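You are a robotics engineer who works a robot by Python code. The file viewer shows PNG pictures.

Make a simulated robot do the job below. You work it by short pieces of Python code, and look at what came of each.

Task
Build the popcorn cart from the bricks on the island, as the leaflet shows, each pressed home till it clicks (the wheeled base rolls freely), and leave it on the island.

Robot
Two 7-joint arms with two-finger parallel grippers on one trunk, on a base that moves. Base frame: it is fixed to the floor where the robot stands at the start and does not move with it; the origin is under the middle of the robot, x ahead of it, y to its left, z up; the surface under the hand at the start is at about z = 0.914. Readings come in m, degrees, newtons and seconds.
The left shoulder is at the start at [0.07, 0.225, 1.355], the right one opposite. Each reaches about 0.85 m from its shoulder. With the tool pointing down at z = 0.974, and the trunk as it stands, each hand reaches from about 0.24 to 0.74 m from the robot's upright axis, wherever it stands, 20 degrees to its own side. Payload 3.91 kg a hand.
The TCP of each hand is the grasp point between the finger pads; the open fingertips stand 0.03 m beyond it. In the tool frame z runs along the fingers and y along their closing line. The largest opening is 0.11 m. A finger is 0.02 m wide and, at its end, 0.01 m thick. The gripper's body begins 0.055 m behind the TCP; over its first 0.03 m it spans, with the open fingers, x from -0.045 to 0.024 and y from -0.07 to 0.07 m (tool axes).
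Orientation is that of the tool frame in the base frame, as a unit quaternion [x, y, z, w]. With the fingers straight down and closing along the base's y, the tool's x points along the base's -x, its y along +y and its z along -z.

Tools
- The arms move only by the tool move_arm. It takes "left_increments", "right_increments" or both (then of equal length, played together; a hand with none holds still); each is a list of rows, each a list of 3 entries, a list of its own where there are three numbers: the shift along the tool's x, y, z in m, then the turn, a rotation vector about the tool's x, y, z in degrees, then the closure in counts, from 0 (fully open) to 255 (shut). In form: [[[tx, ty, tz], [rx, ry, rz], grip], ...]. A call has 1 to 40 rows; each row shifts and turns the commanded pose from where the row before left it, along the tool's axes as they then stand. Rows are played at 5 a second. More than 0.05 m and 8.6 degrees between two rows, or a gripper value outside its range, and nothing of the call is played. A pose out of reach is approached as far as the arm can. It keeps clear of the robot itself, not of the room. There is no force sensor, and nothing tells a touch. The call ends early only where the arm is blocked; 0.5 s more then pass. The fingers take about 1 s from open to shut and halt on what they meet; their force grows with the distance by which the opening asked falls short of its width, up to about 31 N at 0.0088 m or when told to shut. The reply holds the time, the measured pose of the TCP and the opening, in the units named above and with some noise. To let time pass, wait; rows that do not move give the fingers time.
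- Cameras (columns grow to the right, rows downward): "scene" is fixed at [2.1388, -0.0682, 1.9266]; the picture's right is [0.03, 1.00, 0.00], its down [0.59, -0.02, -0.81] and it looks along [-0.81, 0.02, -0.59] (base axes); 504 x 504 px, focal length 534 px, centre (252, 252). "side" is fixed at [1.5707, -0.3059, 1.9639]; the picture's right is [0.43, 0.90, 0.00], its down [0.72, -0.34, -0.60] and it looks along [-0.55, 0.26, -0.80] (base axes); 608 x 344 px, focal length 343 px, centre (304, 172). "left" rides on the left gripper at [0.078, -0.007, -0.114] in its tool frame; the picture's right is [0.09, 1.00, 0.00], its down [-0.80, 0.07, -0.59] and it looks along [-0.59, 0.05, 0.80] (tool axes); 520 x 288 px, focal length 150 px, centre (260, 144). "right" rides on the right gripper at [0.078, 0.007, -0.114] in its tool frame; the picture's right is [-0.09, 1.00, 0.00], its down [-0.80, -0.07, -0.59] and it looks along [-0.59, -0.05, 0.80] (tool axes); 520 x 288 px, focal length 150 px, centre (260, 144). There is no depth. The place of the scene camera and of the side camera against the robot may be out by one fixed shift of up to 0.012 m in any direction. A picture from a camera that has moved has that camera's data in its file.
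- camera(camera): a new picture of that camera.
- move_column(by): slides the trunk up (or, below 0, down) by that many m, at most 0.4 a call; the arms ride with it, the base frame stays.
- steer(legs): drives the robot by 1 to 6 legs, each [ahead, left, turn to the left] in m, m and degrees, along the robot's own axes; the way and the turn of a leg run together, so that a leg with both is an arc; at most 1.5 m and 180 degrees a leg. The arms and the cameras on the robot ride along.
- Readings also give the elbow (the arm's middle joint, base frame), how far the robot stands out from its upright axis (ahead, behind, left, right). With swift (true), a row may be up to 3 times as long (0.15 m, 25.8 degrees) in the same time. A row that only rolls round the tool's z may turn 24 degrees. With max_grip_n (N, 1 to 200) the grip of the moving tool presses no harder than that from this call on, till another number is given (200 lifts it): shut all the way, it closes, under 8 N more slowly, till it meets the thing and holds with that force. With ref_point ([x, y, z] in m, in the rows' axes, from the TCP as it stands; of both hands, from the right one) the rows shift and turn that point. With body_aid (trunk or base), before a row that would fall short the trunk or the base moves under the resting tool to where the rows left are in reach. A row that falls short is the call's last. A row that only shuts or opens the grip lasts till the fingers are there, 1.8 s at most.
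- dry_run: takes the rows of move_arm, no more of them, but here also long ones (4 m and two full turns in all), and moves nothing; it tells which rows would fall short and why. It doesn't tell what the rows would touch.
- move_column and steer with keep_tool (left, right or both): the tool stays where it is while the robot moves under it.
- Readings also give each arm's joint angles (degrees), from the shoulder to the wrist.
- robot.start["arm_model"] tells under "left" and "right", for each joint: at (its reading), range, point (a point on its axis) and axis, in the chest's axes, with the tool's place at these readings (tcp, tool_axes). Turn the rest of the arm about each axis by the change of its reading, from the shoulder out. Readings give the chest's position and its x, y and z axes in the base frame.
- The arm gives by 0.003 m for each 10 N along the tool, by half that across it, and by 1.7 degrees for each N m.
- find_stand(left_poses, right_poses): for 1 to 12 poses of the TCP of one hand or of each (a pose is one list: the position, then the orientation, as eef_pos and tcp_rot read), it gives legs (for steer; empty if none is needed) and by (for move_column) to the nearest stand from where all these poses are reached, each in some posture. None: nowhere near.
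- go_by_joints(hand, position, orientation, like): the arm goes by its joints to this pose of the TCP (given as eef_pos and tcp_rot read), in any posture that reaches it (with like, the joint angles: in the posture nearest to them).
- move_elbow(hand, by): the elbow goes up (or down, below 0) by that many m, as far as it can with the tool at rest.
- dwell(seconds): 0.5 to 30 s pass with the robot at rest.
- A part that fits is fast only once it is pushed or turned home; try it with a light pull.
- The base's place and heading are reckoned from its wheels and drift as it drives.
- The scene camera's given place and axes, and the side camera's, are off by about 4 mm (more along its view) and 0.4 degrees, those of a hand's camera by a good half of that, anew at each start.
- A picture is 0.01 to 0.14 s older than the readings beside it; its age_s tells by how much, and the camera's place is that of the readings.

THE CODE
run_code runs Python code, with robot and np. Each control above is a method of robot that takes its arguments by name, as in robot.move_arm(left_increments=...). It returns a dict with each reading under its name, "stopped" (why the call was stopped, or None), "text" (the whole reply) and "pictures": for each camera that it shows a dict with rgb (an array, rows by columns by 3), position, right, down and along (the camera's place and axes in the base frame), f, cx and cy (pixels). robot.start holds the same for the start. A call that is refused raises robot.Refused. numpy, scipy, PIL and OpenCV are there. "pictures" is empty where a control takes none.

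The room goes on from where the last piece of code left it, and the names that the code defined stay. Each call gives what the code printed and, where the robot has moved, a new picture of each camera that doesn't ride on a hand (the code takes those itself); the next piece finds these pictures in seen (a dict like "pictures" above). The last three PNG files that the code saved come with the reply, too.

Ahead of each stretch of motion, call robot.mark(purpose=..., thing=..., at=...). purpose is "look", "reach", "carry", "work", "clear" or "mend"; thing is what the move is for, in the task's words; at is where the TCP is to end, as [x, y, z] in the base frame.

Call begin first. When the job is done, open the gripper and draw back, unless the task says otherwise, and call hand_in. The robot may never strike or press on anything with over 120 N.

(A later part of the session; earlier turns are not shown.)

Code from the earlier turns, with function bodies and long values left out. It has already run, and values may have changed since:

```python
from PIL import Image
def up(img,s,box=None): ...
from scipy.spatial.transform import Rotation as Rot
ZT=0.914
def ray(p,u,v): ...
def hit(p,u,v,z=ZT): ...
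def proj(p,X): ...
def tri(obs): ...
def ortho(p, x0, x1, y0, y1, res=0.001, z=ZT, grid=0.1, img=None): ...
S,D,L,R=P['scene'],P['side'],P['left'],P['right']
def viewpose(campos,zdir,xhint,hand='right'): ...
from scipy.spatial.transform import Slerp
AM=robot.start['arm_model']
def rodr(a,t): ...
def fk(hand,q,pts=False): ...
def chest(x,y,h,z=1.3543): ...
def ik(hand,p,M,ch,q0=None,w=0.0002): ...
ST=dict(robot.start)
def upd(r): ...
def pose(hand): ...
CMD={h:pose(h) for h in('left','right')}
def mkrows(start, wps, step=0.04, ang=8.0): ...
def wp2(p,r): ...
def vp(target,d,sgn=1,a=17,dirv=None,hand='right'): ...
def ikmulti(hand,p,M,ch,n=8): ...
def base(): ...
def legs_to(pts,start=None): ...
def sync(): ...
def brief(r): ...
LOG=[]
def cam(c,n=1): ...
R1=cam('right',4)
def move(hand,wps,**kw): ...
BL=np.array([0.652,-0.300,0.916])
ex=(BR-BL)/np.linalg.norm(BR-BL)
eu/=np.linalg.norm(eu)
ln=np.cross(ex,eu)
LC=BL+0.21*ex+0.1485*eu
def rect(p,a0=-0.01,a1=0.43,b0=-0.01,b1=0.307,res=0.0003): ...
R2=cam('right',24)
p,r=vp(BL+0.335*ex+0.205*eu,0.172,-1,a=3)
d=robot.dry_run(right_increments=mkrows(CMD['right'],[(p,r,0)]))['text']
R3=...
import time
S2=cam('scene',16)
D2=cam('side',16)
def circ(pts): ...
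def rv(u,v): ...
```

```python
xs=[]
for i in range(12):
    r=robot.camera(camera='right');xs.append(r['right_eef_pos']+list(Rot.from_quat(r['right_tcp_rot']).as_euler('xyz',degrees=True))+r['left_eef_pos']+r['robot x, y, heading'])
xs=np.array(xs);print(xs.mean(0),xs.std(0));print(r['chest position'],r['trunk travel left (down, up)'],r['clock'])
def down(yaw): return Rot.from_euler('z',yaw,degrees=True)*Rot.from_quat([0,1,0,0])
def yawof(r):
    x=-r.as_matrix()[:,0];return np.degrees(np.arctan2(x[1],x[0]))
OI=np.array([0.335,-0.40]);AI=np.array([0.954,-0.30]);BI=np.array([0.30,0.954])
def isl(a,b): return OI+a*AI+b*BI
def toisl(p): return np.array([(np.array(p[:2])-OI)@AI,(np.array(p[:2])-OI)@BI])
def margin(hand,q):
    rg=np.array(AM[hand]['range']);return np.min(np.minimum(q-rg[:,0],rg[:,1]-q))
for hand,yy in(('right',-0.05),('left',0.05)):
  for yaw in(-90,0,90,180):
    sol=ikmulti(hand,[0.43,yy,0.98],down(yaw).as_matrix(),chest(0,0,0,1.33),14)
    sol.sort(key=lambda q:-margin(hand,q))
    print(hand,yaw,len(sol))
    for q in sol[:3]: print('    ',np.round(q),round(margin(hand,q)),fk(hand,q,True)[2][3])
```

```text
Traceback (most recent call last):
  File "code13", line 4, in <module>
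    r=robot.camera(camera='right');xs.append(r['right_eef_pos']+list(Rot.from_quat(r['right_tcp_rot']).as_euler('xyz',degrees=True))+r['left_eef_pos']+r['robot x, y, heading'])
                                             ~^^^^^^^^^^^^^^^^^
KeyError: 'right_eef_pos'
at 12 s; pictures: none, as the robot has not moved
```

```python
print({k:v for k,v in r.items() if k!='pictures'})
xs=[]
for i in range(12):
    p=robot.camera(camera='right')['pictures']['right'];xs.append(np.r_[p['position'],p['along'],p['right']])
xs=np.array(xs);print(xs.mean(0),xs.std(0)*1000);print(ST)
def down(yaw): return Rot.from_euler('z',yaw,degrees=True)*Rot.from_quat([0,1,0,0])
def yawof(r):
    x=-r.as_matrix()[:,0];return np.degrees(np.arctan2(x[1],x[0]))
OI=np.array([0.335,-0.40]);AI=np.array([0.954,-0.30]);BI=np.array([0.30,0.954])
def isl(a,b): return OI+a*AI+b*BI
def toisl(p): return np.array([(np.array(p[:2])-OI)@AI,(np.array(p[:2])-OI)@BI])
def margin(hand,q):
    rg=np.array(AM[hand]['range']);return np.min(np.minimum(q-rg[:,0],rg[:,1]-q))
for hand,yy in(('right',-0.05),('left',0.05)):
  for yaw in(-90,0,90,180):
    sol=ikmulti(hand,[0.43,yy,0.98],down(yaw).as_matrix(),chest(0,0,0,1.33),14)
    sol.sort(key=lambda q:-margin(hand,q))
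    print(hand,yaw,len(sol))
    for q in sol[:3]: print('    ',np.round(q),round(margin(hand,q)),fk(hand,q,True)[2][3])
```

```text
[244, 248, 255],
        [222, 230, 240],
        ...,
        [108, 107, 107],
        [112, 110, 110],
        [112, 111, 110]],

       [[148, 150, 163],
        [231, 235, 246],
        [228, 235, 244],
        ...,
        [111, 109, 109],
        [114, 111, 112],
        [117, 114, 114]],

       [[150, 151, 163],
        [215, 219, 229],
        [233, 240, 249],
        ...,
        [107, 105, 106],
        [110, 107, 109],
        [114, 109, 111]],

       ...,

       [[ 84,  90, 107],
        [ 85,  91, 108],
        [ 86,  93, 109],
        ...,
        [ 71,  70,  73],
        [ 70,  70,  73],
        [ 70,  70,  72]],

       [[ 79,  85, 102],
        [ 79,  85, 102],
        [ 80,  86, 102],
        ...,
        [ 71,  70,  72],
        [ 70,  70,  73],
        [ 71,  71,  74]],

       [[ 83,  91, 107],
        [ 82,  89, 104],
        [ 85,  92, 107],
        ...,
        [ 71,  70,  72],
        [ 71,  70,  73],
        [ 72,  72,  76]]], shape=(504, 504, 3), dtype=uint8)}, 'right': {'position': array([ 0.3067, -0.3301,  1.4458]), 'right': array([0.0864, 0.9962, 0.0004]), 'down': array([ 0.8016, -0.0697,  0.5938]), 'along': array([ 0.5916, -0.0509, -0.8046]), 'f': 149.8, 'cx': 260.0, 'cy': 144.0, 'age_s': 0.107, 'rgb': array([[[ 96, 109, 143],
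        [ 99, 112, 146],
        [ 96, 109, 143],
        ...,
        [ 38,  43,  55],
        [ 38,  42,  55],
        [ 35,  40,  52]],

       [[ 95, 108, 141],
        [ 96, 109, 143],
        [ 96, 108, 142],
        ...,
        [ 37,  43,  54],
        [ 38,  43,  55],
        [ 37,  41,  53]],

       [[ 94, 106, 140],
        [ 96, 108, 142],
        [ 95, 106, 140],
        ...,
        [ 38,  43,  54],
        [ 38,  43,  54],
        [ 37,  42,  53]],

       ...,

       [[143, 134, 123],
        [144, 134, 124],
        [146, 136, 125],
        ...,
        [111, 107, 103],
        [119, 113, 111],
        [130, 123, 122]],

       [[145, 135, 125],
        [147, 136, 126],
        [147, 137, 126],
        ...,
        [120, 115, 112],
        [126, 121, 119],
        [131, 124, 123]],

       [[148, 138, 127],
        [149, 138, 127],
        [149, 137, 126],
        ...,
        [127, 123, 119],
        [119, 113, 110],
        [126, 118, 117]]], shape=(288, 520, 3), dtype=uint8)}, 'left': {'position': array([0.4218, 0.1046, 1.3608]), 'right': array([-0.0877,  0.9961,  0.0031]), 'down': array([0.8019, 0.0687, 0.5935]), 'along': array([ 0.591 ,  0.0545, -0.8048]), 'f': 149.8, 'cx': 260.0, 'cy': 144.0, 'age_s': 0.098, 'rgb': array([[[ 85,  99, 132],
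        [ 84,  97, 131],
        [ 84,  98, 131],
        ...,
        [ 23,  27,  36],
        [ 25,  28,  38],
        [ 24,  27,  37]],

       [[ 83,  96, 129],
        [ 85,  97, 130],
        [ 84,  97, 130],
        ...,
        [ 25,  28,  37],
        [ 24,  27,  37],
        [ 25,  26,  36]],

       [[ 84,  96, 129],
        [ 83,  95, 128],
        [ 84,  96, 129],
        ...,
        [ 25,  27,  37],
        [ 27,  29,  38],
        [ 25,  26,  35]],

       ...,

       [[ 81,  90, 101],
        [ 63,  70,  82],
        [ 60,  66,  78],
        ...,
        [184, 162, 152],
        [184, 163, 152],
        [187, 166, 154]],

       [[ 78,  85,  97],
        [ 72,  79,  92],
        [ 77,  83,  96],
        ...,
        [182, 161, 150],
        [186, 165, 153],
        [187, 166, 154]],

       [[104, 111, 124],
        [ 89,  96, 109],
        [ 89,  97, 108],
        ...,
        [185, 163, 152],
        [169, 147, 134],
        [190, 168, 155]]], shape=(288, 520, 3), dtype=uint8)}, 'side': {'position': array([ 1.5707, -0.3059,  1.9639]), 'right': array([0.4267, 0.9044, 0.    ]), 'down': array([ 0.7202, -0.3398, -0.6048]), 'along': array([-0.547 ,  0.2581, -0.7963]), 'f': 343.2, 'cx': 304.0, 'cy': 172.0, 'age_s': 0.093, 'rgb': array([[[214, 184, 166],
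        [219, 188, 171],
        [224, 197, 183],
        ...,
        [176, 151, 137],
        [179, 154, 140],
        [190, 166, 151]],

       [[218, 186, 169],
        [223, 192, 174],
        [230, 201, 186],
        ...,
        [165, 142, 129],
        [167, 144, 130],
        [173, 151, 135]],

       [[223, 191, 174],
        [228, 197, 179],
        [141, 112,  96],
        ...,
        [169, 148, 134],
        [171, 148, 134],
        [170, 148, 132]],

       ...,

       [[ 76,  80,  95],
        [ 72,  76,  89],
        [172, 174, 186],
        ...,
        [ 66,  68,  80],
        [ 69,  71,  84],
        [ 70,  72,  84]],

       [[ 68,  73,  88],
        [106, 109, 122],
        [192, 195, 207],
        ...,
        [ 64,  66,  78],
        [ 65,  68,  79],
        [ 69,  72,  83]],

       [[ 71,  75,  90],
        [ 83,  86,  99],
        [ 28,  31,  42],
        ...,
        [ 61,  64,  75],
        [ 65,  68,  79],
        [ 64,  68,  79]]], shape=(344, 608, 3), dtype=uint8)}}, 'arm_model': {'left': {'at': [126.48, 24.38, -111.86, 92.07, -83.72, 32.46, 153.09], 'range': [[-66.0, 170.0], [-23.0, 147.0], [-147.0, 147.0], [2.0, 144.0], [-84.0, 84.0], [-115.0, 115.0], [-172.0, 172.0]], 'point': [[0.0651, 0.1561, 0.0003], [0.0651, 0.2261, 0.0002], [0.1309, 0.2633, 0.0492], [0.2948, 0.3332, 0.162], [0.4532, 0.0958, 0.1475], [0.4894, 0.114, 0.0845], [0.4898, 0.114, 0.0295]], 'axis': [[0.0, -1.0, 0.0008], [-0.5974, 0.0007, 0.8019], [-0.7304, -0.4133, -0.5438], [0.4312, 0.3385, -0.8364], [-0.7491, -0.3824, -0.5409], [-0.4528, 0.8916, -0.0033], [-0.0059, 0.0007, 1.0]], 'slides': [False, False, False, False, False, False, False], 'tcp': [0.4906, 0.1139, -0.1055], 'tool_axes': [[-1.0, -0.0002, -0.0059], [-0.0002, 1.0, -0.0007], [0.0059, -0.0007, -1.0]]}, 'right':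 {'at': [0.8, 140.6, 16.99, 113.38, -78.13, 51.92, 126.96], 'range': [[-66.0, 170.0], [-23.0, 147.0], [-147.0, 147.0], [2.0, 144.0], [-84.0, 84.0], [-115.0, 115.0], [-172.0, 172.0]], 'point': [[0.0651, -0.1539, 0.0006], [0.0651, -0.2239, 0.0006], [0.0639, -0.2809, 0.0702], [0.0801, -0.4096, 0.2366], [0.3383, -0.2886, 0.2178], [0.3741, -0.3358, 0.1718], [0.3744, -0.3358, 0.1168]], 'axis': [[0.0, -1.0, 0.0008], [-0.9998, 0.0, -0.0175], [-0.0135, -0.6341, 0.7731], [-0.3028, 0.7395, 0.6012], [0.3657, -0.4924, 0.7898], [0.799, 0.6014, 0.0049], [0.0066, -0.0005, -1.0]], 'slides': [False, False, False, False, False, False, False], 'tcp': [0.3753, -0.3359, -0.0182], 'tool_axes': [[-1.0, -0.0001, -0.0066], [-0.0001, 1.0, -0.0006], [0.0066, -0.0005, -1.0]]}}, 'taken': '', "right joints allow a turn about the tool's z of": [40.0, -300.0]}
right -90 0
right 0 2
     [ 81.  22. -96.  97. -82.  -9. 165.] 2 [ 0.3469 -0.3191 -0.0436]
     [ 120.   -1. -145.  105.  -31.   17. -170.] 2 [ 0.3319 -0.2097  0.1386]
right 90 5
     [ 103.   15. -123.  102.  -59.    7.   85.] 24 [ 0.3537 -0.2857  0.0586]
     [ 83.  22. -98.  98. -80.  -7.  76.] 4 [ 0.3486 -0.318  -0.0343]
     [ 83.  22. -98.  98. -80.  -8.  76.] 4 [ 0.3483 -0.3182 -0.0356]
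right 180 3
     [  84.   22. -100.   98.  -79.   -7.  -14.] 5 [ 0.3493 -0.3174 -0.03  ]
     [ 120.   -0. -145.  105.  -31.   18.    9.] 2 [ 0.3322 -0.211   0.1382]
     [ 81.  22. -96.  97. -82.  -9. -15.] 2 [ 0.3469 -0.3191 -0.0436]
left -90 6
     [ 103.   16. -123.  102.  -59.    7.   85.] 24 [0.3527 0.2914 0.0585]
     [  96.   19. -114.  101.  -68.    2.   80.] 16 [0.3533 0.3087 0.0229]
     [  95.   20. -113.  101.  -68.    1.   80.] 16 [0.3532 0.3099 0.0197]
left 0 4
     [ 83.  23. -99.  98. -80.  -7. 165.] 4 [ 0.3474  0.3236 -0.034 ]
     [  95.   20. -113.  101.  -69.    1.  170.] 2 [0.3531 0.3105 0.0182]
     [ 120.    0. -145.  106.  -32.   17. -170.] 2 [0.3319 0.215  0.1385]
left 90 3
     [  85.   23. -100.   99.  -79.   -7. -104.] 5 [ 0.3482  0.3229 -0.029 ]
     [  81.   23.  -96.   98.  -82.   -9. -105.] 2 [ 0.3457  0.3247 -0.0437]
     [  81.   23.  -96.   98.  -82.   -9. -105.] 2 [ 0.3457  0.3247 -0.0437]
left 180 2
     [ 106.   14. -126.  103.  -56.    8.   -4.] 21 [0.3517 0.2844 0.0698]
     [ 81.  23. -96.  98. -82.  -9. -15.] 2 [ 0.3457  0.3247 -0.0437]
at 12 s; pictures: none, as the robot has not moved
```

```python
ST.pop('pictures',None);ST.pop('arm_model',None)
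for p in LOG: p['st'].pop('pictures',None);p['st'].pop('arm_model',None)
print(xs.std(0)*1000, ST['chest position'],ST['left_eef_pos'])
def b2w(x,y,z,st=None):
    b=base() if st is None else st;h=np.radians(b[2]);return np.array([b[0]+x*np.cos(h)-y*np.sin(h),b[1]+x*np.sin(h)+y*np.cos(h),z])
stand=(1.35,-0.77,110)
for hand,p,yaw in(('right',[1.275,-0.125,0.945],180),('left',[1.145,-0.42,0.948],23)):
    for cz in(1.35,1.28):
        print(hand,cz,ik(hand,p,down(yaw).as_matrix(),chest(*stand,cz),[100,20,-120,90,-55,10,85]))
p1=b2w(0.42,-0.33,1.27);r1=down(base()[2]+35)
pa,ra=CMD['right']
wps=[(pa+0.04*ln+[0,0,0.01],ra,0),(p1,r1,0,0.048)]
d=robot.dry_run(right_increments=mkrows(CMD['right'],wps))['text'];print(d)
if 'every row' in d:
    robot.mark(purpose='clear',thing='leaflet',at=p1.tolist())
    move('right',wps)
    print(ST['left_eef_pos'],ST['chest position'])
```

```text
[0. 0. 0. 0. 0. 0. 0. 0. 0.] [0.3813, -0.8331, 1.3558] [0.5606, -0.3602, 1.2455]
right 1.35 (array([  84.826 ,    4.523 , -124.8224,   36.842 ,  -63.0441,   24.1174,   59.7306]), np.float64(1.0401830304789362e-07), np.float64(8.74911341470968e-06))
right 1.28 (array([  95.512 ,    8.3778, -126.7119,   48.5912,  -65.1975,   27.4012,   64.4734]), np.float64(2.665263513405238e-07), np.float64(3.655676071904527e-05))
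left 1.35 (array([  94.2768,   20.6799, -122.8407,  105.0178,  -58.7225,   -3.6528,   85.0897]), np.float64(3.751152665841007e-08), np.float64(3.6915543570238824e-06))
left 1.28 (array([ 102.4456,   23.7836, -117.8155,  111.6223,  -64.8921,    2.7014,   88.5967]), np.float64(1.4459435448111838e-07), np.float64(1.320976497632912e-05))
every row is in reach
right t 14.2 stopped None pos [ 0.8797 -0.6665  1.2723] err [-2.1  0.   2.3] rot err [ 0.08 -0.24 -0.14] open 0.11 q [-13.0, 135.2, 24.3, 113.1, -74.2, 41.3, 99.3]
[0.5607, -0.3599, 1.2452] [0.3803, -0.8347, 1.356]
at 14 s; pictures: scene, side
```

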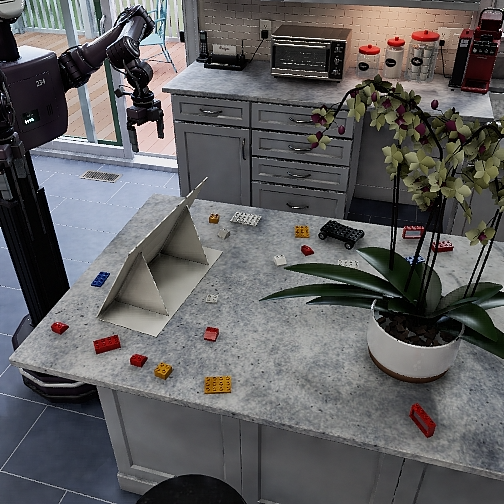

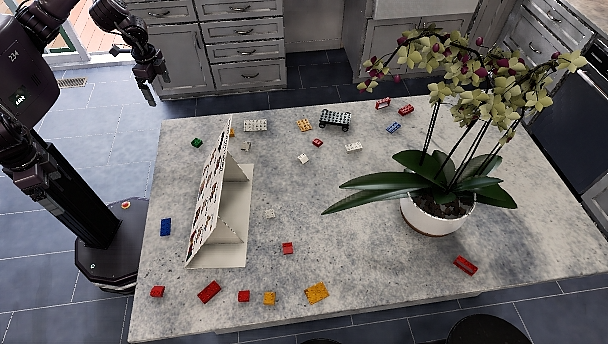

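```python
R4=cam('right',8)
def drive(pts,**kw):
    lg=legs_to(pts);r=upd(robot.steer(legs=lg,**kw));sync();brief(r);return r
robot.mark(purpose='reach',thing='red 2x4 brick',at=[1.145,-0.42,0.948])
rr=drive([(1.03,-1.03,82),(1.335,-0.785,109)])
L5=cam('left',8);R5=cam('right',8)
up(L5['rgb'],2.5).save('a.png');up(R5['rgb'],2.5).save('b.png')
```

```text
{'stopped': None, 'clock': 21.3, 'left_eef_pos': [1.0979, -0.3708, 1.245], 'left_tcp_rot': [0.812, -0.584, 0.001, 0.002], 'left_opening': 0.1101, 'left_joint angles': [126.5, 24.3, -111.8, 92.2, -83.8, 32.5, 153.2], 'right_eef_pos': [1.5344, -0.3071, 1.271], 'right_tcp_rot': [0.95, -0.311, 0.001, -0.003], 'right_opening': 0.11, 'right_joint angles': [-12.9, 135.2, 24.2, 113.1, -74.3, 41.3, 99.2], 'robot x, y, heading': [1.3626, -0.8075, 108.7], 'chest position': [1.362, -0.8039, 1.3547]}
at 21 s; pictures: scene, side, a.png, b.png
```

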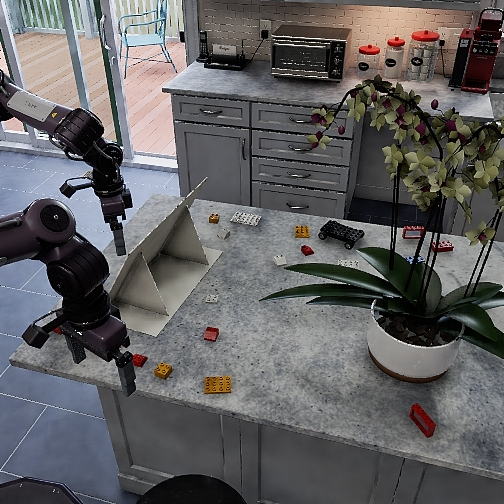

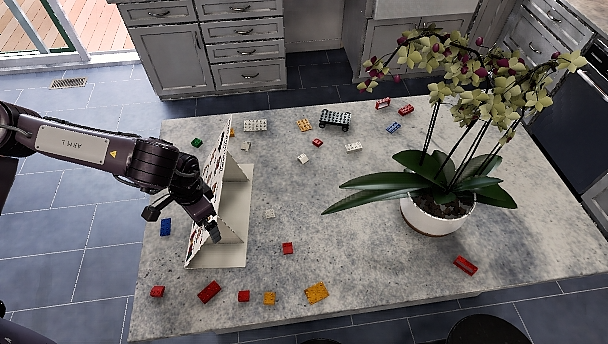

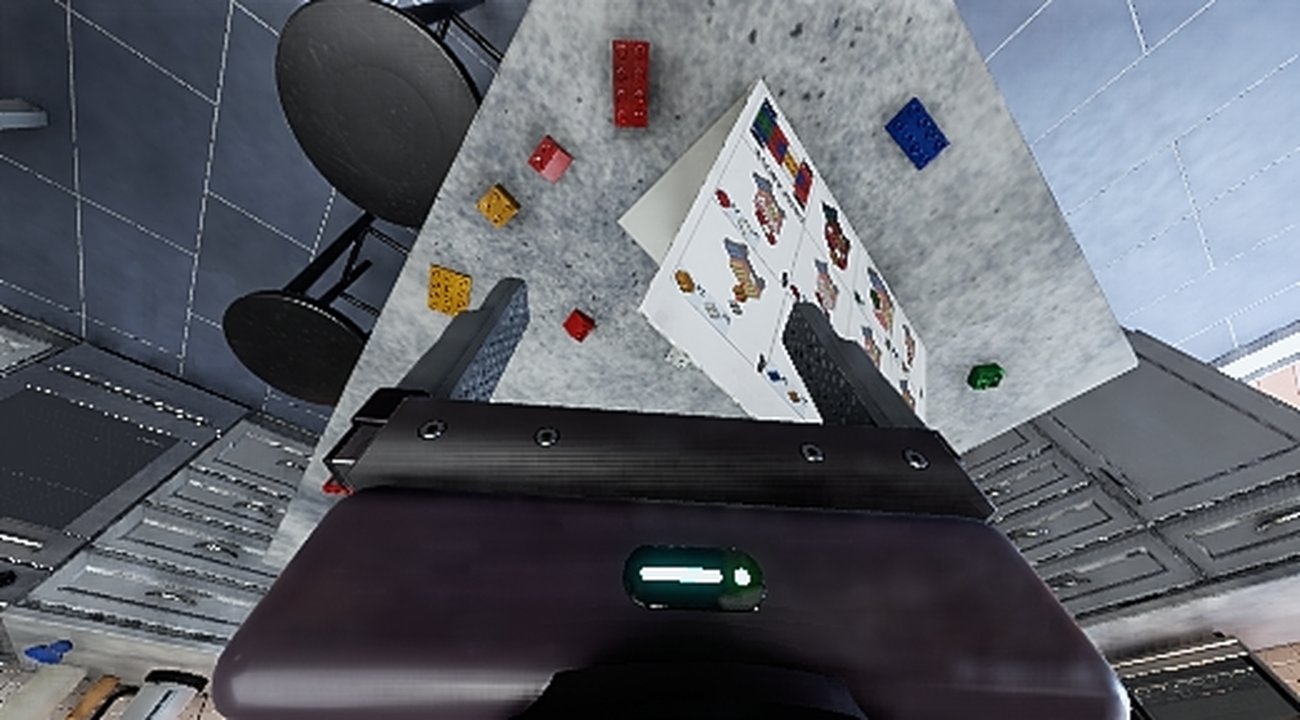

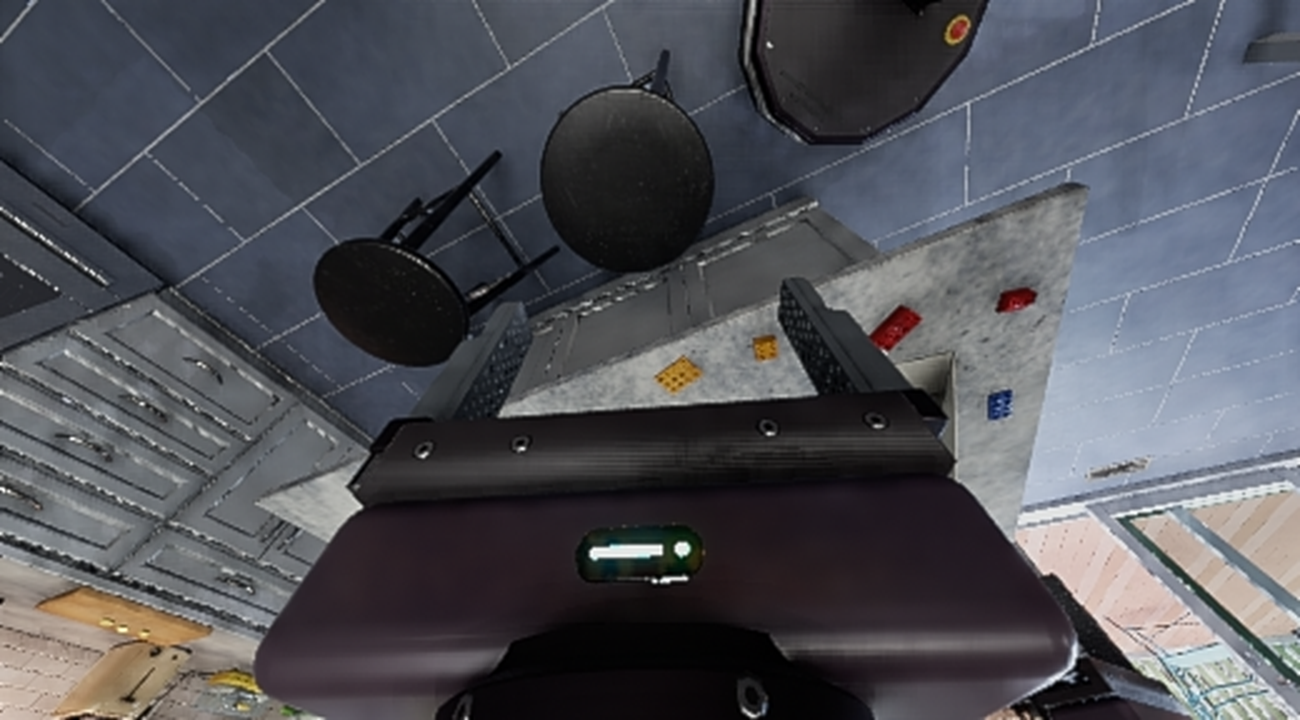

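```python
src=r'''
import numpy as np, cv2
from scipy.spatial.transform import Rotation as Rot
from scipy.optimize import least_squares
from PIL import Image
PT=0.016;HP=0.0064;HB=0.0192;SR=0.0048;SH=0.0034;GAP=0.0002
def proj(p,X):
    X=np.asarray(X,float)-p['position'];z=X@p['along']
    return np.stack([p['cx']+p['f']*(X@p['right'])/z,p['cy']+p['f']*(X@p['down'])/z],-1)
def prism(poly,ax,lo,hi,name):
    # poly: 2D ccw in the two other axes (cyclic order), extruded along ax
    poly=np.array(poly,float);n=len(poly);i,j=(ax+1)%3,(ax+2)%3
    def V(q,h):
        v=np.zeros((len(q),3));v[:,i]=q[:,0];v[:,j]=q[:,1];v[:,ax]=h;return v
    A,B=V(poly,lo),V(poly,hi);F=[(B,name+'+'),(A[::-1],name+'-')]
    for k in range(n):
        l=(k+1)%n;F.append((np.array([A[k],A[l],B[l],B[k]]),name+'s%d'%(k if n<10 else k*8//n)))
    return F
def boxs(x0,x1,y0,y1,z0,z1,name): return prism([(x0,y0),(x1,y0),(x1,y1),(x0,y1)],2,z0,z1,name)
def ring(x,y,r,n=16): a=np.arange(n)*2*np.pi/n;r=r*1.013;return np.c_[x+r*np.cos(a),y+r*np.sin(a)]
def stud(x,y,z,name,sh=None):
    sh=SH if sh is None else sh
    F=prism(ring(x,y,SR),2,z,z+sh,name+'st');F.append((np.c_[ring(x,y,SR*0.62),np.full(16,z+sh)],name+'in'));return F
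def pack(F):
    c=np.mean(np.vstack([f[0] for f in F]),0);zs=np.vstack([f[0] for f in F])[:,2]
    N=np.array([np.cross(f[0][1]-f[0][0],f[0][2]-f[0][1]) for f in F])
    return dict(V=np.vstack([f[0] for f in F]),ix=np.cumsum([0]+[len(f[0]) for f in F]),N=N,P0=np.array([f[0][0] for f in F]),lab=[f[1] for f in F],c=c,z0=zs.min())
def part(nx,ny,h,name='a',kind='box',off=(0,0,0),rot=0,skip=None,sh=None,scale=1.0):
    # origin at the bottom centre; slope falls toward +x
    a,b=nx*PT/2-GAP,ny*PT/2-GAP
    if kind=='slope':
        S=[prism([(0,-a),(h,-a),(h,0),(0.0034,a),(0,a)],1,-b,b,name)];sx=[-PT/2]
    else:
        S=[boxs(-a,a,-b,b,0,h,name)];sx=(np.arange(nx)-(nx-1)/2)*PT
    if kind=='win':
        for s in(1,-1):
            q=np.array([[s*a,-b+0.008,0.009],[s*a,b-0.008,0.009],[s*a,b-0.008,h-0.007],[s*a,-b+0.008,h-0.007]]);S[0].append((q if s>0 else q[::-1],name+'pane'))
    M=Rot.from_euler('z',rot,degrees=True).as_matrix()
    for x in sx:
        for y in (np.arange(ny)-(ny-1)/2)*PT:
            w=M@[x,y,h]+off
            if skip is None or not skip(w): S.append(stud(x,y,h,name,sh))
    return [pack([((f[0]*scale)@M.T+off,f[1]) for f in F]) for F in S]
def render(p,objs,box,ss=5):
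    # objs: list of (solids,M,t); painter's order. returns label image, names
    u0,v0,u1,v1=box;im=np.zeros(((v1-v0)*ss,(u1-u0)*ss),np.uint8);names={'bg':0};todo=[]
    for oi,ob in enumerate(objs):
        S,M,t=ob[:3];pr=ob[3] if len(ob)>3 else 0
        cl=M.T@(p['position']-t)
        for s in S: todo.append((pr,round(s['z0'],4),-np.linalg.norm((s['c']-cl)[:2]),len(todo),s,M,t,cl))
    todo.sort(key=lambda a:a[:4])
    for _,_,_,_,s,M,t,cl in todo:
        uv=np.round((((proj(p,s['V']@M.T+t)-[u0,v0])*ss)-0.5)*16).astype(np.int32)
        vis=np.einsum('ij,ij->i',s['N'],cl-s['P0'])>0
        for k in np.nonzero(vis)[0]:
            cv2.fillConvexPoly(im,uv[s['ix'][k]:s['ix'][k+1]],names.setdefault(s['lab'][k],len(names)),8,4)
    return im,names
def bbox(p,objs,m=4):
    uv=np.vstack([proj(p,s['V']@o[1].T+o[2]) for o in objs for s in o[0]]);H,W=p['rgb'].shape[:2]
    return (int(max(0,uv[:,0].min()-m)),int(max(0,uv[:,1].min()-m)),int(min(W,uv[:,0].max()+m+1)),int(min(H,uv[:,1].max()+m+1)))
def cover(im,n,ss,sig):
    h,w=im.shape[0]//ss,im.shape[1]//ss
    idx=((np.arange(im.shape[0])//ss)[:,None]*w+(np.arange(im.shape[1])//ss)[None,:])*n+im
    C=(np.bincount(idx.ravel(),minlength=h*w*n).reshape(h,w,n)/ss**2).astype(np.float32)
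    return cv2.GaussianBlur(C,(0,0),sig,borderType=cv2.BORDER_REPLICATE).reshape(h,w,n)
class View:
    def __init__(s,p,objs,m=4,mask=None,ss=5,occ=(),zone=None):
        s.p=p;s.ss=ss;s.occ=list(occ);s.box=b=bbox(p,objs if zone is None else zone,m+1);s.I=p['rgb'][b[1]:b[3],b[0]:b[2]].astype(np.float32)
        im,nm=render(p,objs if zone is None else zone,b,1);W=cv2.dilate((im>0).astype(np.uint8),cv2.getStructuringElement(cv2.MORPH_ELLIPSE,(2*m+1,2*m+1)))>0
        if mask is not None: W&=~mask[b[1]:b[3],b[0]:b[2]]
        s.W=W;yy,xx=np.mgrid[0:W.shape[0],0:W.shape[1]];s.x=(xx[W]/W.shape[1]-.5);s.y=(yy[W]/W.shape[0]-.5)
    def res(s,objs,sig=0.55,full=False):
        im,nm=render(s.p,objs+s.occ,s.box,s.ss);C=cover(im,len(nm),s.ss,sig)[s.W];I=s.I[s.W]
        if sig>0.8: I=cv2.GaussianBlur(s.I,(0,0),np.sqrt(sig**2-0.3))[s.W]
        bg=C[:,0];A=np.c_[C,bg*s.x,bg*s.y,bg*s.x*s.y,bg*s.x**2,bg*s.y**2].astype(np.float64)
        I=np.c_[I.mean(1),(I[:,0]-I[:,2])*0.8,(I[:,1]-(I[:,0]+I[:,2])/2)*0.8]
        mu=I.mean(0);co=np.linalg.solve(A.T@A+0.03*np.eye(A.shape[1]),A.T@(I-mu));r=I-mu-A@co
        return r.ravel()
def fit(views,fn,x0,steps,sigs=(1.3,0.55),it=7,prior=None,fs=18.):
    # fn(x,i)->objs for view i
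    x=np.array(x0,float);st=np.array(steps,float);x0=x.copy()
    def R(x,sig):
        r=np.concatenate([v.res(fn(x,i),sig) for i,v in enumerate(views)])
        if prior is not None: r=np.r_[r,(x-x0)/np.array(prior)*fs]
        return r
    def cost(r): return np.sum(2*fs*fs*(np.sqrt(1+(r/fs)**2)-1))
    for sig in sigs:
        r=R(x,sig)
        for k in range(it):
            J=np.stack([(R(x+st*e,sig)-R(x-st*e,sig))/2 for e in np.eye(len(x))],1);w=(1+(r/fs)**2)**-0.25
            d=np.linalg.lstsq(J*w[:,None],-r*w,rcond=None)[0];d=d/max(1,np.abs(d).max()/6)
            best=None
            for a in(0.5,1,2,3.5):
                rn=R(x+a*d*st,sig);c=cost(rn)
                if best is None or c<best[0]: best=(c,a,rn)
            if best[0]>=cost(r): break
            x=x+best[1]*d*st;r=best[2]
            if np.abs(best[1]*d).max()<0.05: break
    return x,np.sqrt(np.mean(r**2))
def overlay(p,objs,m=14,s=None,box=None,gam=1.0,wide=640):
    b=bbox(p,objs,m) if box is None else box
    s=s or int(max(2,min(14,wide//(b[2]-b[0]),760//(b[3]-b[1]))))
    I=np.array(Image.fromarray(p['rgb']).crop(b).resize(((b[2]-b[0])*s,(b[3]-b[1])*s),Image.BICUBIC))
    if gam!=1: I=(255*(I/255.)**gam).astype(np.uint8)
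    im,nm=render(p,objs,b,s);mp=np.zeros(256,np.uint8);gr={}
    for k,v in nm.items(): mp[v]=gr.setdefault(k[:k.index('sts')+3] if 'sts' in k else (k[:-2]+'st+' if k.endswith('in') else k),len(gr))
    im=mp[im];E=(im!=np.roll(im,1,0))|(im!=np.roll(im,1,1));E[0]=E[:,0]=False
    O=I.copy();O[E]=(0,255,255);return np.hstack([I,O])
def stack(ims,fn):
    w=max(i.shape[1] for i in ims);Image.fromarray(np.vstack([np.pad(i,((0,4),(0,w-i.shape[1]),(0,0))) for i in ims])).save(fn)
def Rz(d): return Rot.from_euler('z',d,degrees=True).as_matrix()
'''
open('bk.py','w').write(src);exec(src)
def fit_table(ps,S,x,y,yaw,z=None,fz=False,masks=None,m=4,rounds=2,**kw):
    z=ZT if z is None else z
    fn=lambda v,i=0:[(S,Rz(v[2]),np.array([v[0],v[1],v[3] if fz else z]))]
    v=np.array([x,y,yaw]+([z] if fz else []))
    for k in range(rounds):
        vs=[View(p,fn(v),m=m+(2 if k<rounds-1 else 0),mask=None if masks is None else masks[i]) for i,p in enumerate(ps)]
        v,e=fit(vs,fn,v,[4e-4,4e-4,0.8]+([4e-4] if fz else []),sigs=(2.0,1.0) if k<rounds-1 else (1.0,0.55),**kw)
    return v,e,fn(v)
B24=part(2,4,HB);P34=part(3,4,HP)
t0=time.time()
c=hit(L5,631/2.5,84/2.5,ZT+0.015);v,e,o=fit_table([L5],B24,c[0],c[1],23);print(v,e,time.time()-t0);ims=[overlay(L5,o)];vR=v
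c=hit(L5,449/2.5,290/2.5,ZT+0.005);v,e,o=fit_table([L5],P34,c[0],c[1],180);print(v,e);ims.append(overlay(L5,o))
stack(ims,'a.png')
c=hit(R5,678/2.5,375/2.5,ZT+0.005);v,e,o=fit_table([R5],P34,c[0],c[1],180);print(v,e);stack([overlay(R5,o)],'b.png');vY=v
print('leaflet BR',hit(L5,762/2.5,79/2.5,0.916),'base corner',hit(L5,618/2.5,220/2.5,0.916))
print('stool',circ([hit(R5,u/2.5,v/2.5,0.61) for u,v in[(541,175),(565,112),(630,86),(695,120),(714,180),(685,250),(630,271),(565,240)]]),circ([hit(R5,u/2.5,v/2.5,0.61) for u,v in[(314,280),(335,245),(375,239),(440,270),(468,320),(420,366),(350,340)]]))
print('legs',[hit(R5,u/2.5,v/2.5,0) for u,v in[(666,51),(498,153),(557,248),(418,199)]])
```

```text
[ 1.1434 -0.4337 21.5425] 8.173020064749867 0.6421017646789551
[  1.2784  -0.1403 180.9737] 15.597760492555656
[  1.2798  -0.1428 181.7479] 6.679518433455886
leaflet BR [ 1.0326 -0.4886  0.916 ] base corner [ 1.1115 -0.3122  0.916 ]
stool [ 1.4965 -0.2151  0.1651] [1.6687 0.3752 0.1679]
legs [array([ 1.6197, -0.4385,  0.    ]), array([1.7845, 0.1391, 0.    ]), array([1.4503, 0.2381, 0.    ]), array([ 1.8852,  0.469 , -0.    ])]
at 21 s; pictures: a.png, b.png
```

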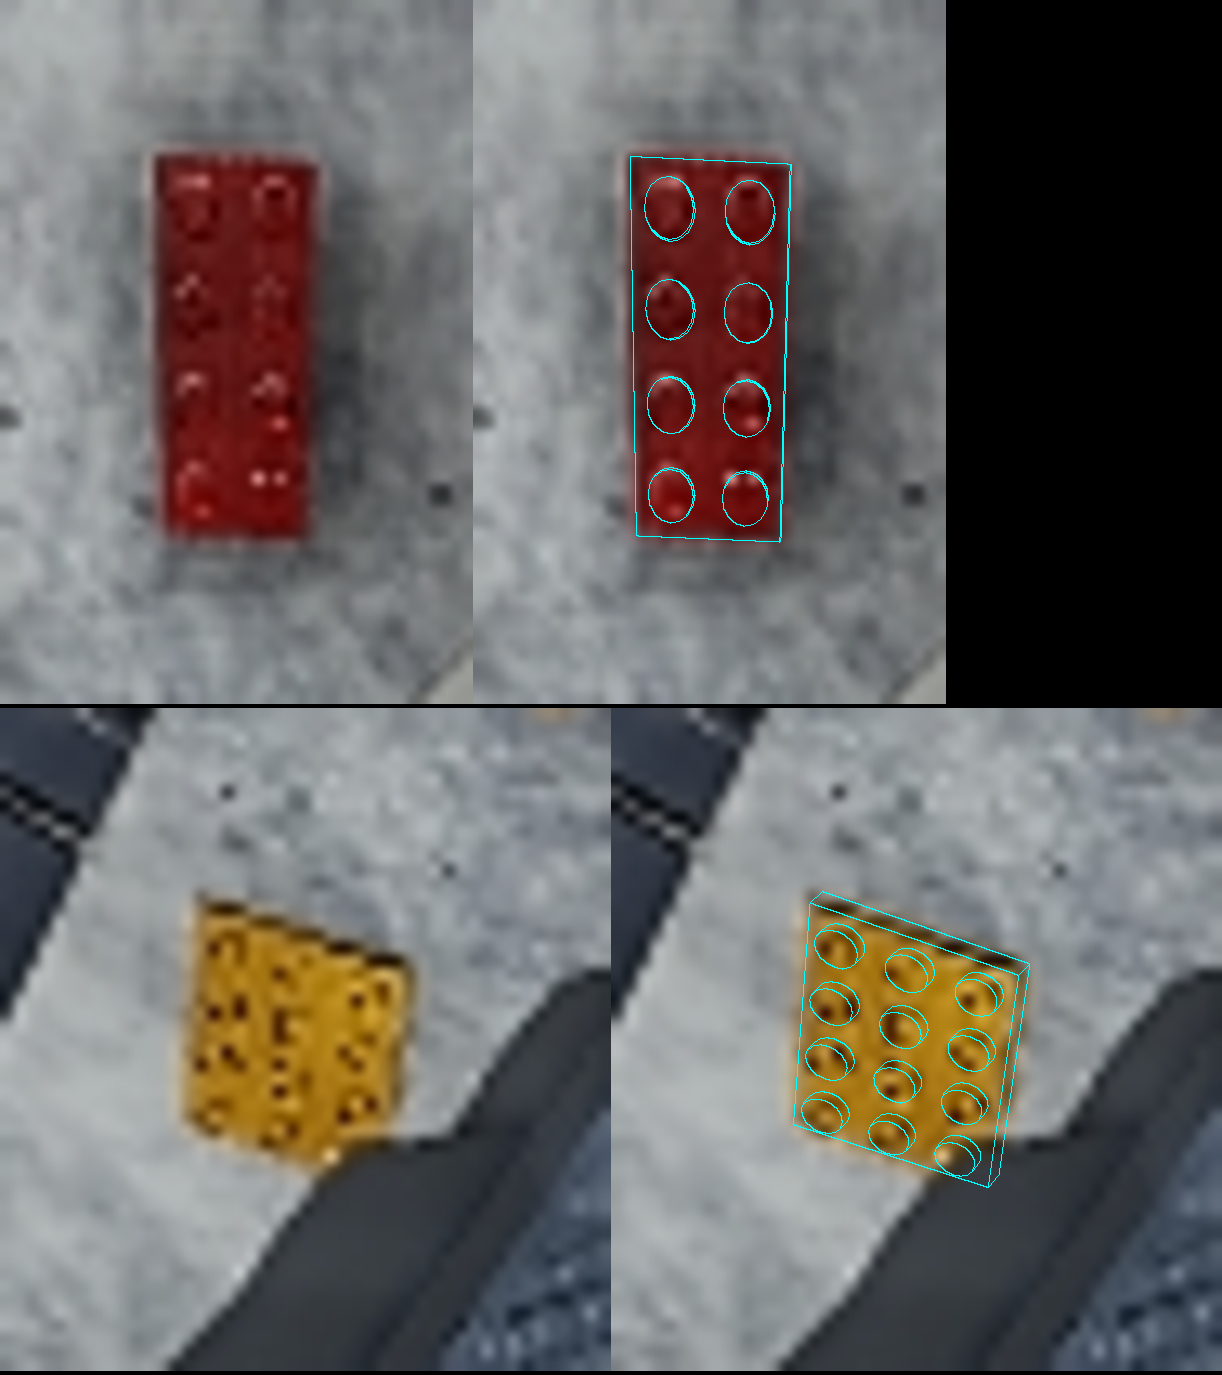

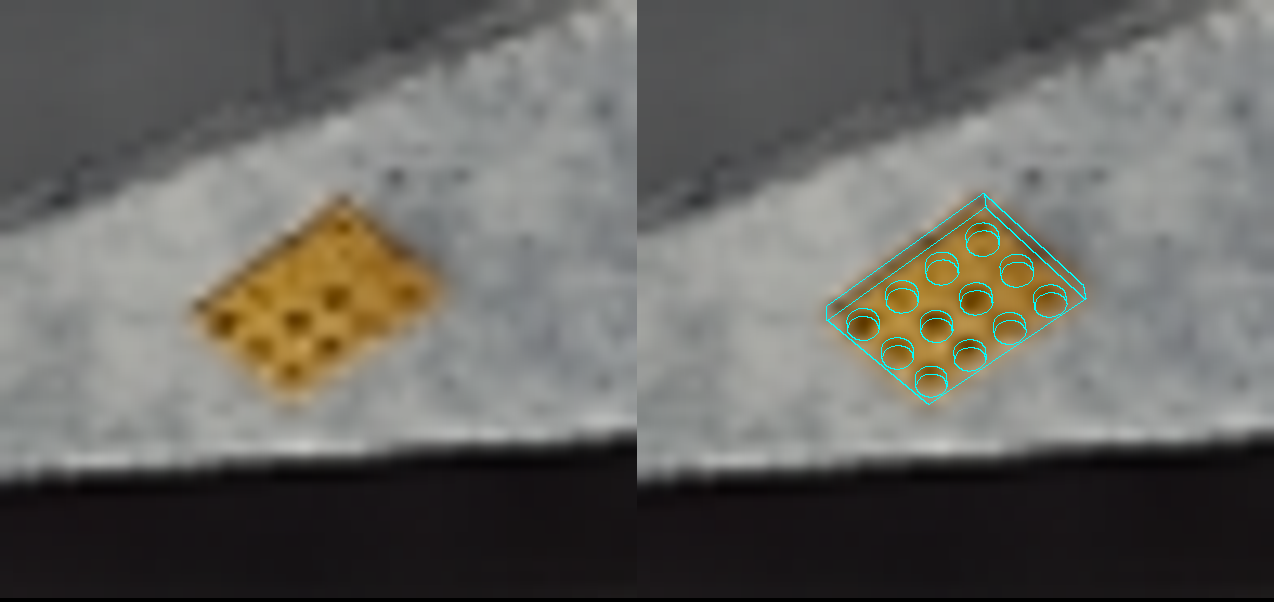

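```python
def gmodel(op=0.11):
    F=[boxs(-0.01,0.01,op/2,op/2+0.012,-0.055,0.03,'f1'),boxs(-0.01,0.01,-op/2-0.012,-op/2,-0.055,0.03,'f2'),
       boxs(-0.045,0.024,-0.07,0.07,-0.085,-0.055,'b1'),boxs(-0.045,0.04,-0.06,0.06,-0.125,-0.085,'b2'),boxs(0.065,0.11,-0.025,0.025,-0.15,-0.10,'cam'),prism(ring(0,0,0.045),2,-0.27,-0.125,'w')]
    return [pack(f) for f in F]
S5=cam('scene',8);D5=cam('side',8)
drift=np.array([-0.003,-0.013,0])
def gobj(hand,dr=drift):
    p,r=pose(hand);return (gmodel(ST[hand+'_opening']),r.as_matrix(),p-dr)
stack([overlay(S5,[gobj('right')],m=25,s=4),overlay(S5,[gobj('left')],m=15,s=5)],'a.png')
def gpts(op=0.11):
    P_=[]
    for s in gmodel(op):
        V=s['V'];
        for k in range(len(s['lab'])):
            f=V[s['ix'][k]:s['ix'][k+1]]
            for a,b in zip(f,np.roll(f,1,0)):
                n=int(np.linalg.norm(a-b)/0.01)+2;P_.append(np.linspace(a,b,n))
    return np.vstack(P_)
def leafdist(X,dr):
    Y=X-(BL+dr);a,b,c=Y@ex,Y@eu,Y@ln
    d1=np.sqrt((a-np.clip(a,0,0.422))**2+(b-np.clip(b,0,0.298))**2+c**2)
    bk=np.cross([0,0,1],ex);w=Y@bk;z=Y[:,2]
    # ribs as one wedge between a=0.07 and 0.35
    d2=np.sqrt((a-np.clip(a,0.06,0.36))**2+np.maximum(0,c)**2+np.maximum(0,(w-0.19)*0.94+z*0.33)**2+np.maximum(0,z-0.21)**2)
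    return np.minimum(d1,d2).min()
def along(start,wps,fn,op=0.11):
    G=gpts(op);p,r=start;out=[]
    for w in wps:
        sl=Slerp([0,1],Rot.concatenate([r,w[1]]));out.append(round(min(fn(sl(t).apply(G)+p+(np.array(w[0])-p)*t) for t in np.linspace(0,1,12)),3));p,r=np.array(w[0]),w[1]
    return out
g=np.array([vR[0],vR[1],0.950]);rg=down(vR[2])
wps=[(np.array([1.175,-0.44,1.23]),down(85),30),(g+0.06*ex+[0,0,0.13],down(35),60),(g+0.012*ex+[0,0,0.035],rg,60)]
print(along(CMD['left'],wps+[(g+[0,0,0.02],rg,60),(g,rg,60)],lambda X:leafdist(X,drift)))
print(robot.dry_run(left_increments=mkrows(CMD['left'],wps+[(g,rg,60)]))['text'])
```

```text
[np.float64(0.065), np.float64(0.058), np.float64(0.019), np.float64(0.007), np.float64(0.007)]
every row is in reach
at 21 s; pictures: scene, side, a.png
```

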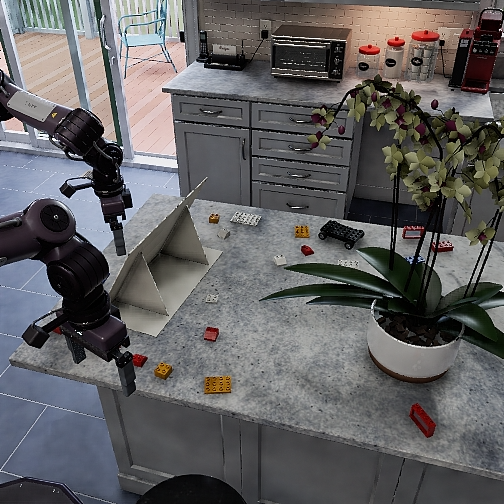

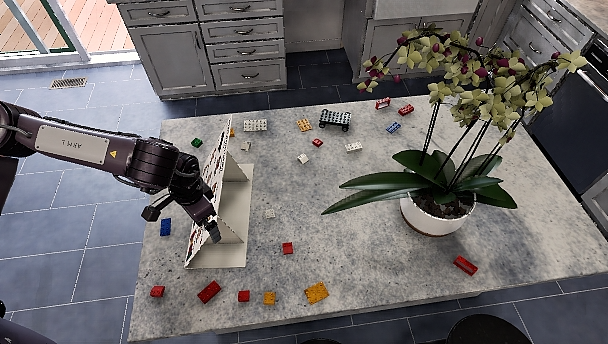

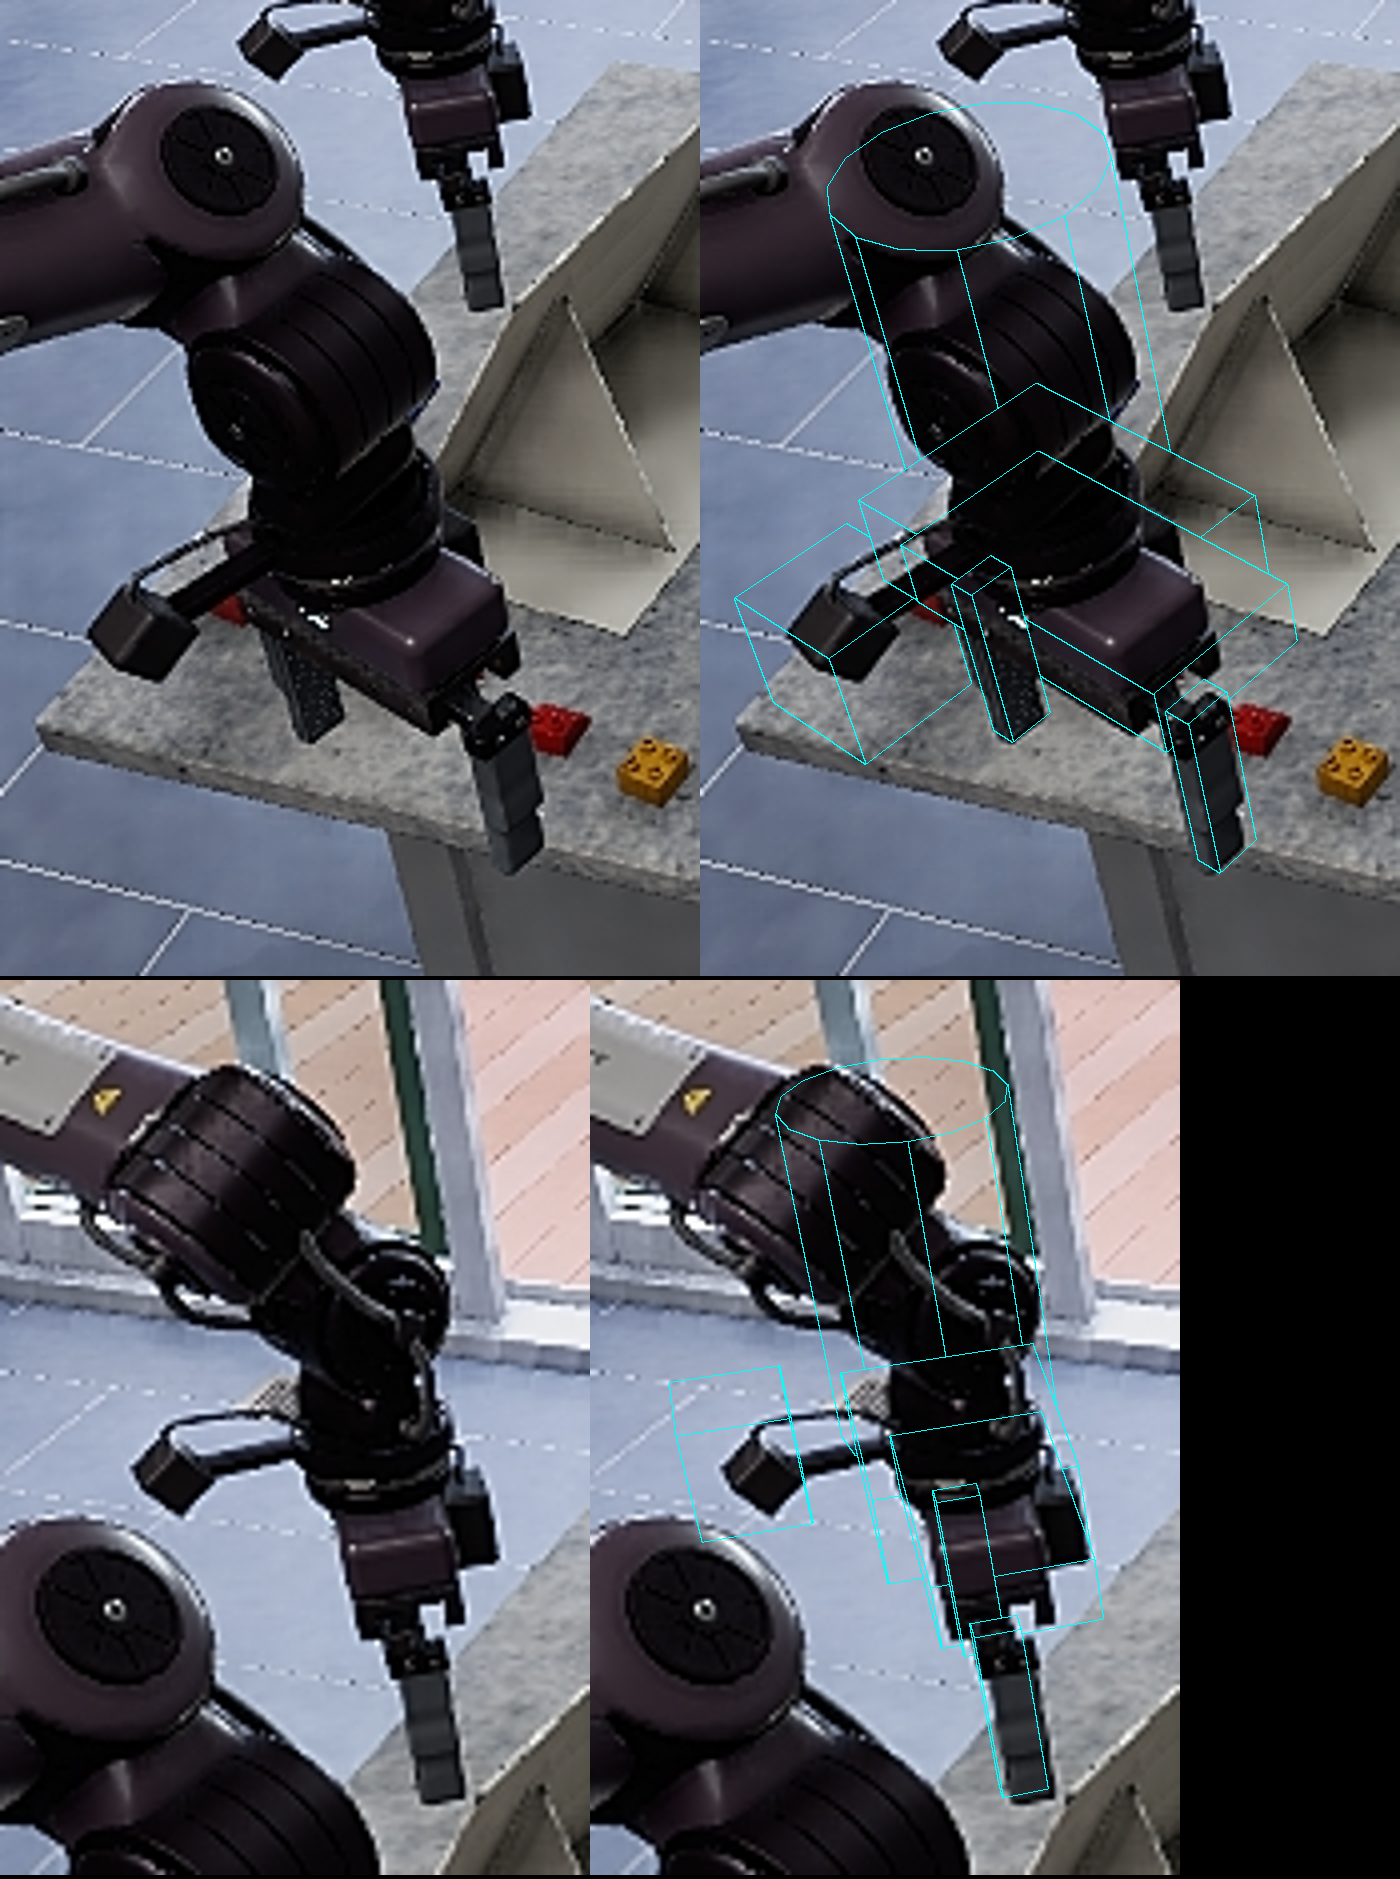

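```python
def gmodel(op=0.11):
    F=[boxs(-0.011,0.011,op/2,op/2+0.015,-0.06,0.03,'f1'),boxs(-0.011,0.011,-op/2-0.015,-op/2,-0.06,0.03,'f2'),
       boxs(-0.025,0.025,-0.06,0.06,-0.105,-0.055,'b1'),boxs(-0.046,-0.02,-0.028,0.028,-0.125,-0.07,'b2'),boxs(0.065,0.103,-0.022,0.022,-0.142,-0.104,'cam'),boxs(0.03,0.08,-0.02,0.02,-0.15,-0.115,'arm'),prism(ring(0,0,0.042),2,-0.25,-0.105,'w')]
    return [pack(f) for f in F]
def gop(w): return int(round(255*(1-w/0.11)))
wps=[(np.array([1.17,-0.44,1.215]),down(80),30,0.045),(g+0.04*ex+[0,0,0.12],down(35),gop(0.086),0.04),(g+0.005*ex+[0,0,0.03],rg,gop(0.086),0.025)]
print(along(CMD['left'],wps+[(g+[0,0,0.02],rg,60),(g,rg,60)],lambda X:leafdist(X,drift),0.09))
robot.mark(purpose='reach',thing='red 2x4 brick',at=g.tolist())
move('left',wps)
L6=cam('left',12);up(L6['rgb'],2.5).save('a.png')
v,e,o=fit_table([L6],B24,*vR);print(v,e);ims=[overlay(L6,o)]
v2,e,o=fit_table([L6],B24,*v,fz=True,rounds=1);print(v2,e);ims.append(overlay(L6,o));stack(ims,'b.png')
```

```text
[np.float64(0.056), np.float64(0.052), np.float64(0.027), np.float64(0.027), np.float64(0.023)]
left t 25.2 stopped None pos [ 1.1485 -0.4365  0.9804] err [ 0.6 -0.7  0.4] rot err [0.   0.   0.13] open 0.0861 q [105.3, 18.5, -130.3, 105.9, -52.4, 4.8, 87.0]
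[ 1.1562 -0.4246 28.3967] 6.375241810181843
[ 1.1642 -0.4187 26.1788  0.8937] 6.3500850734660155
at 25 s; pictures: scene, side, a.png, b.png
```

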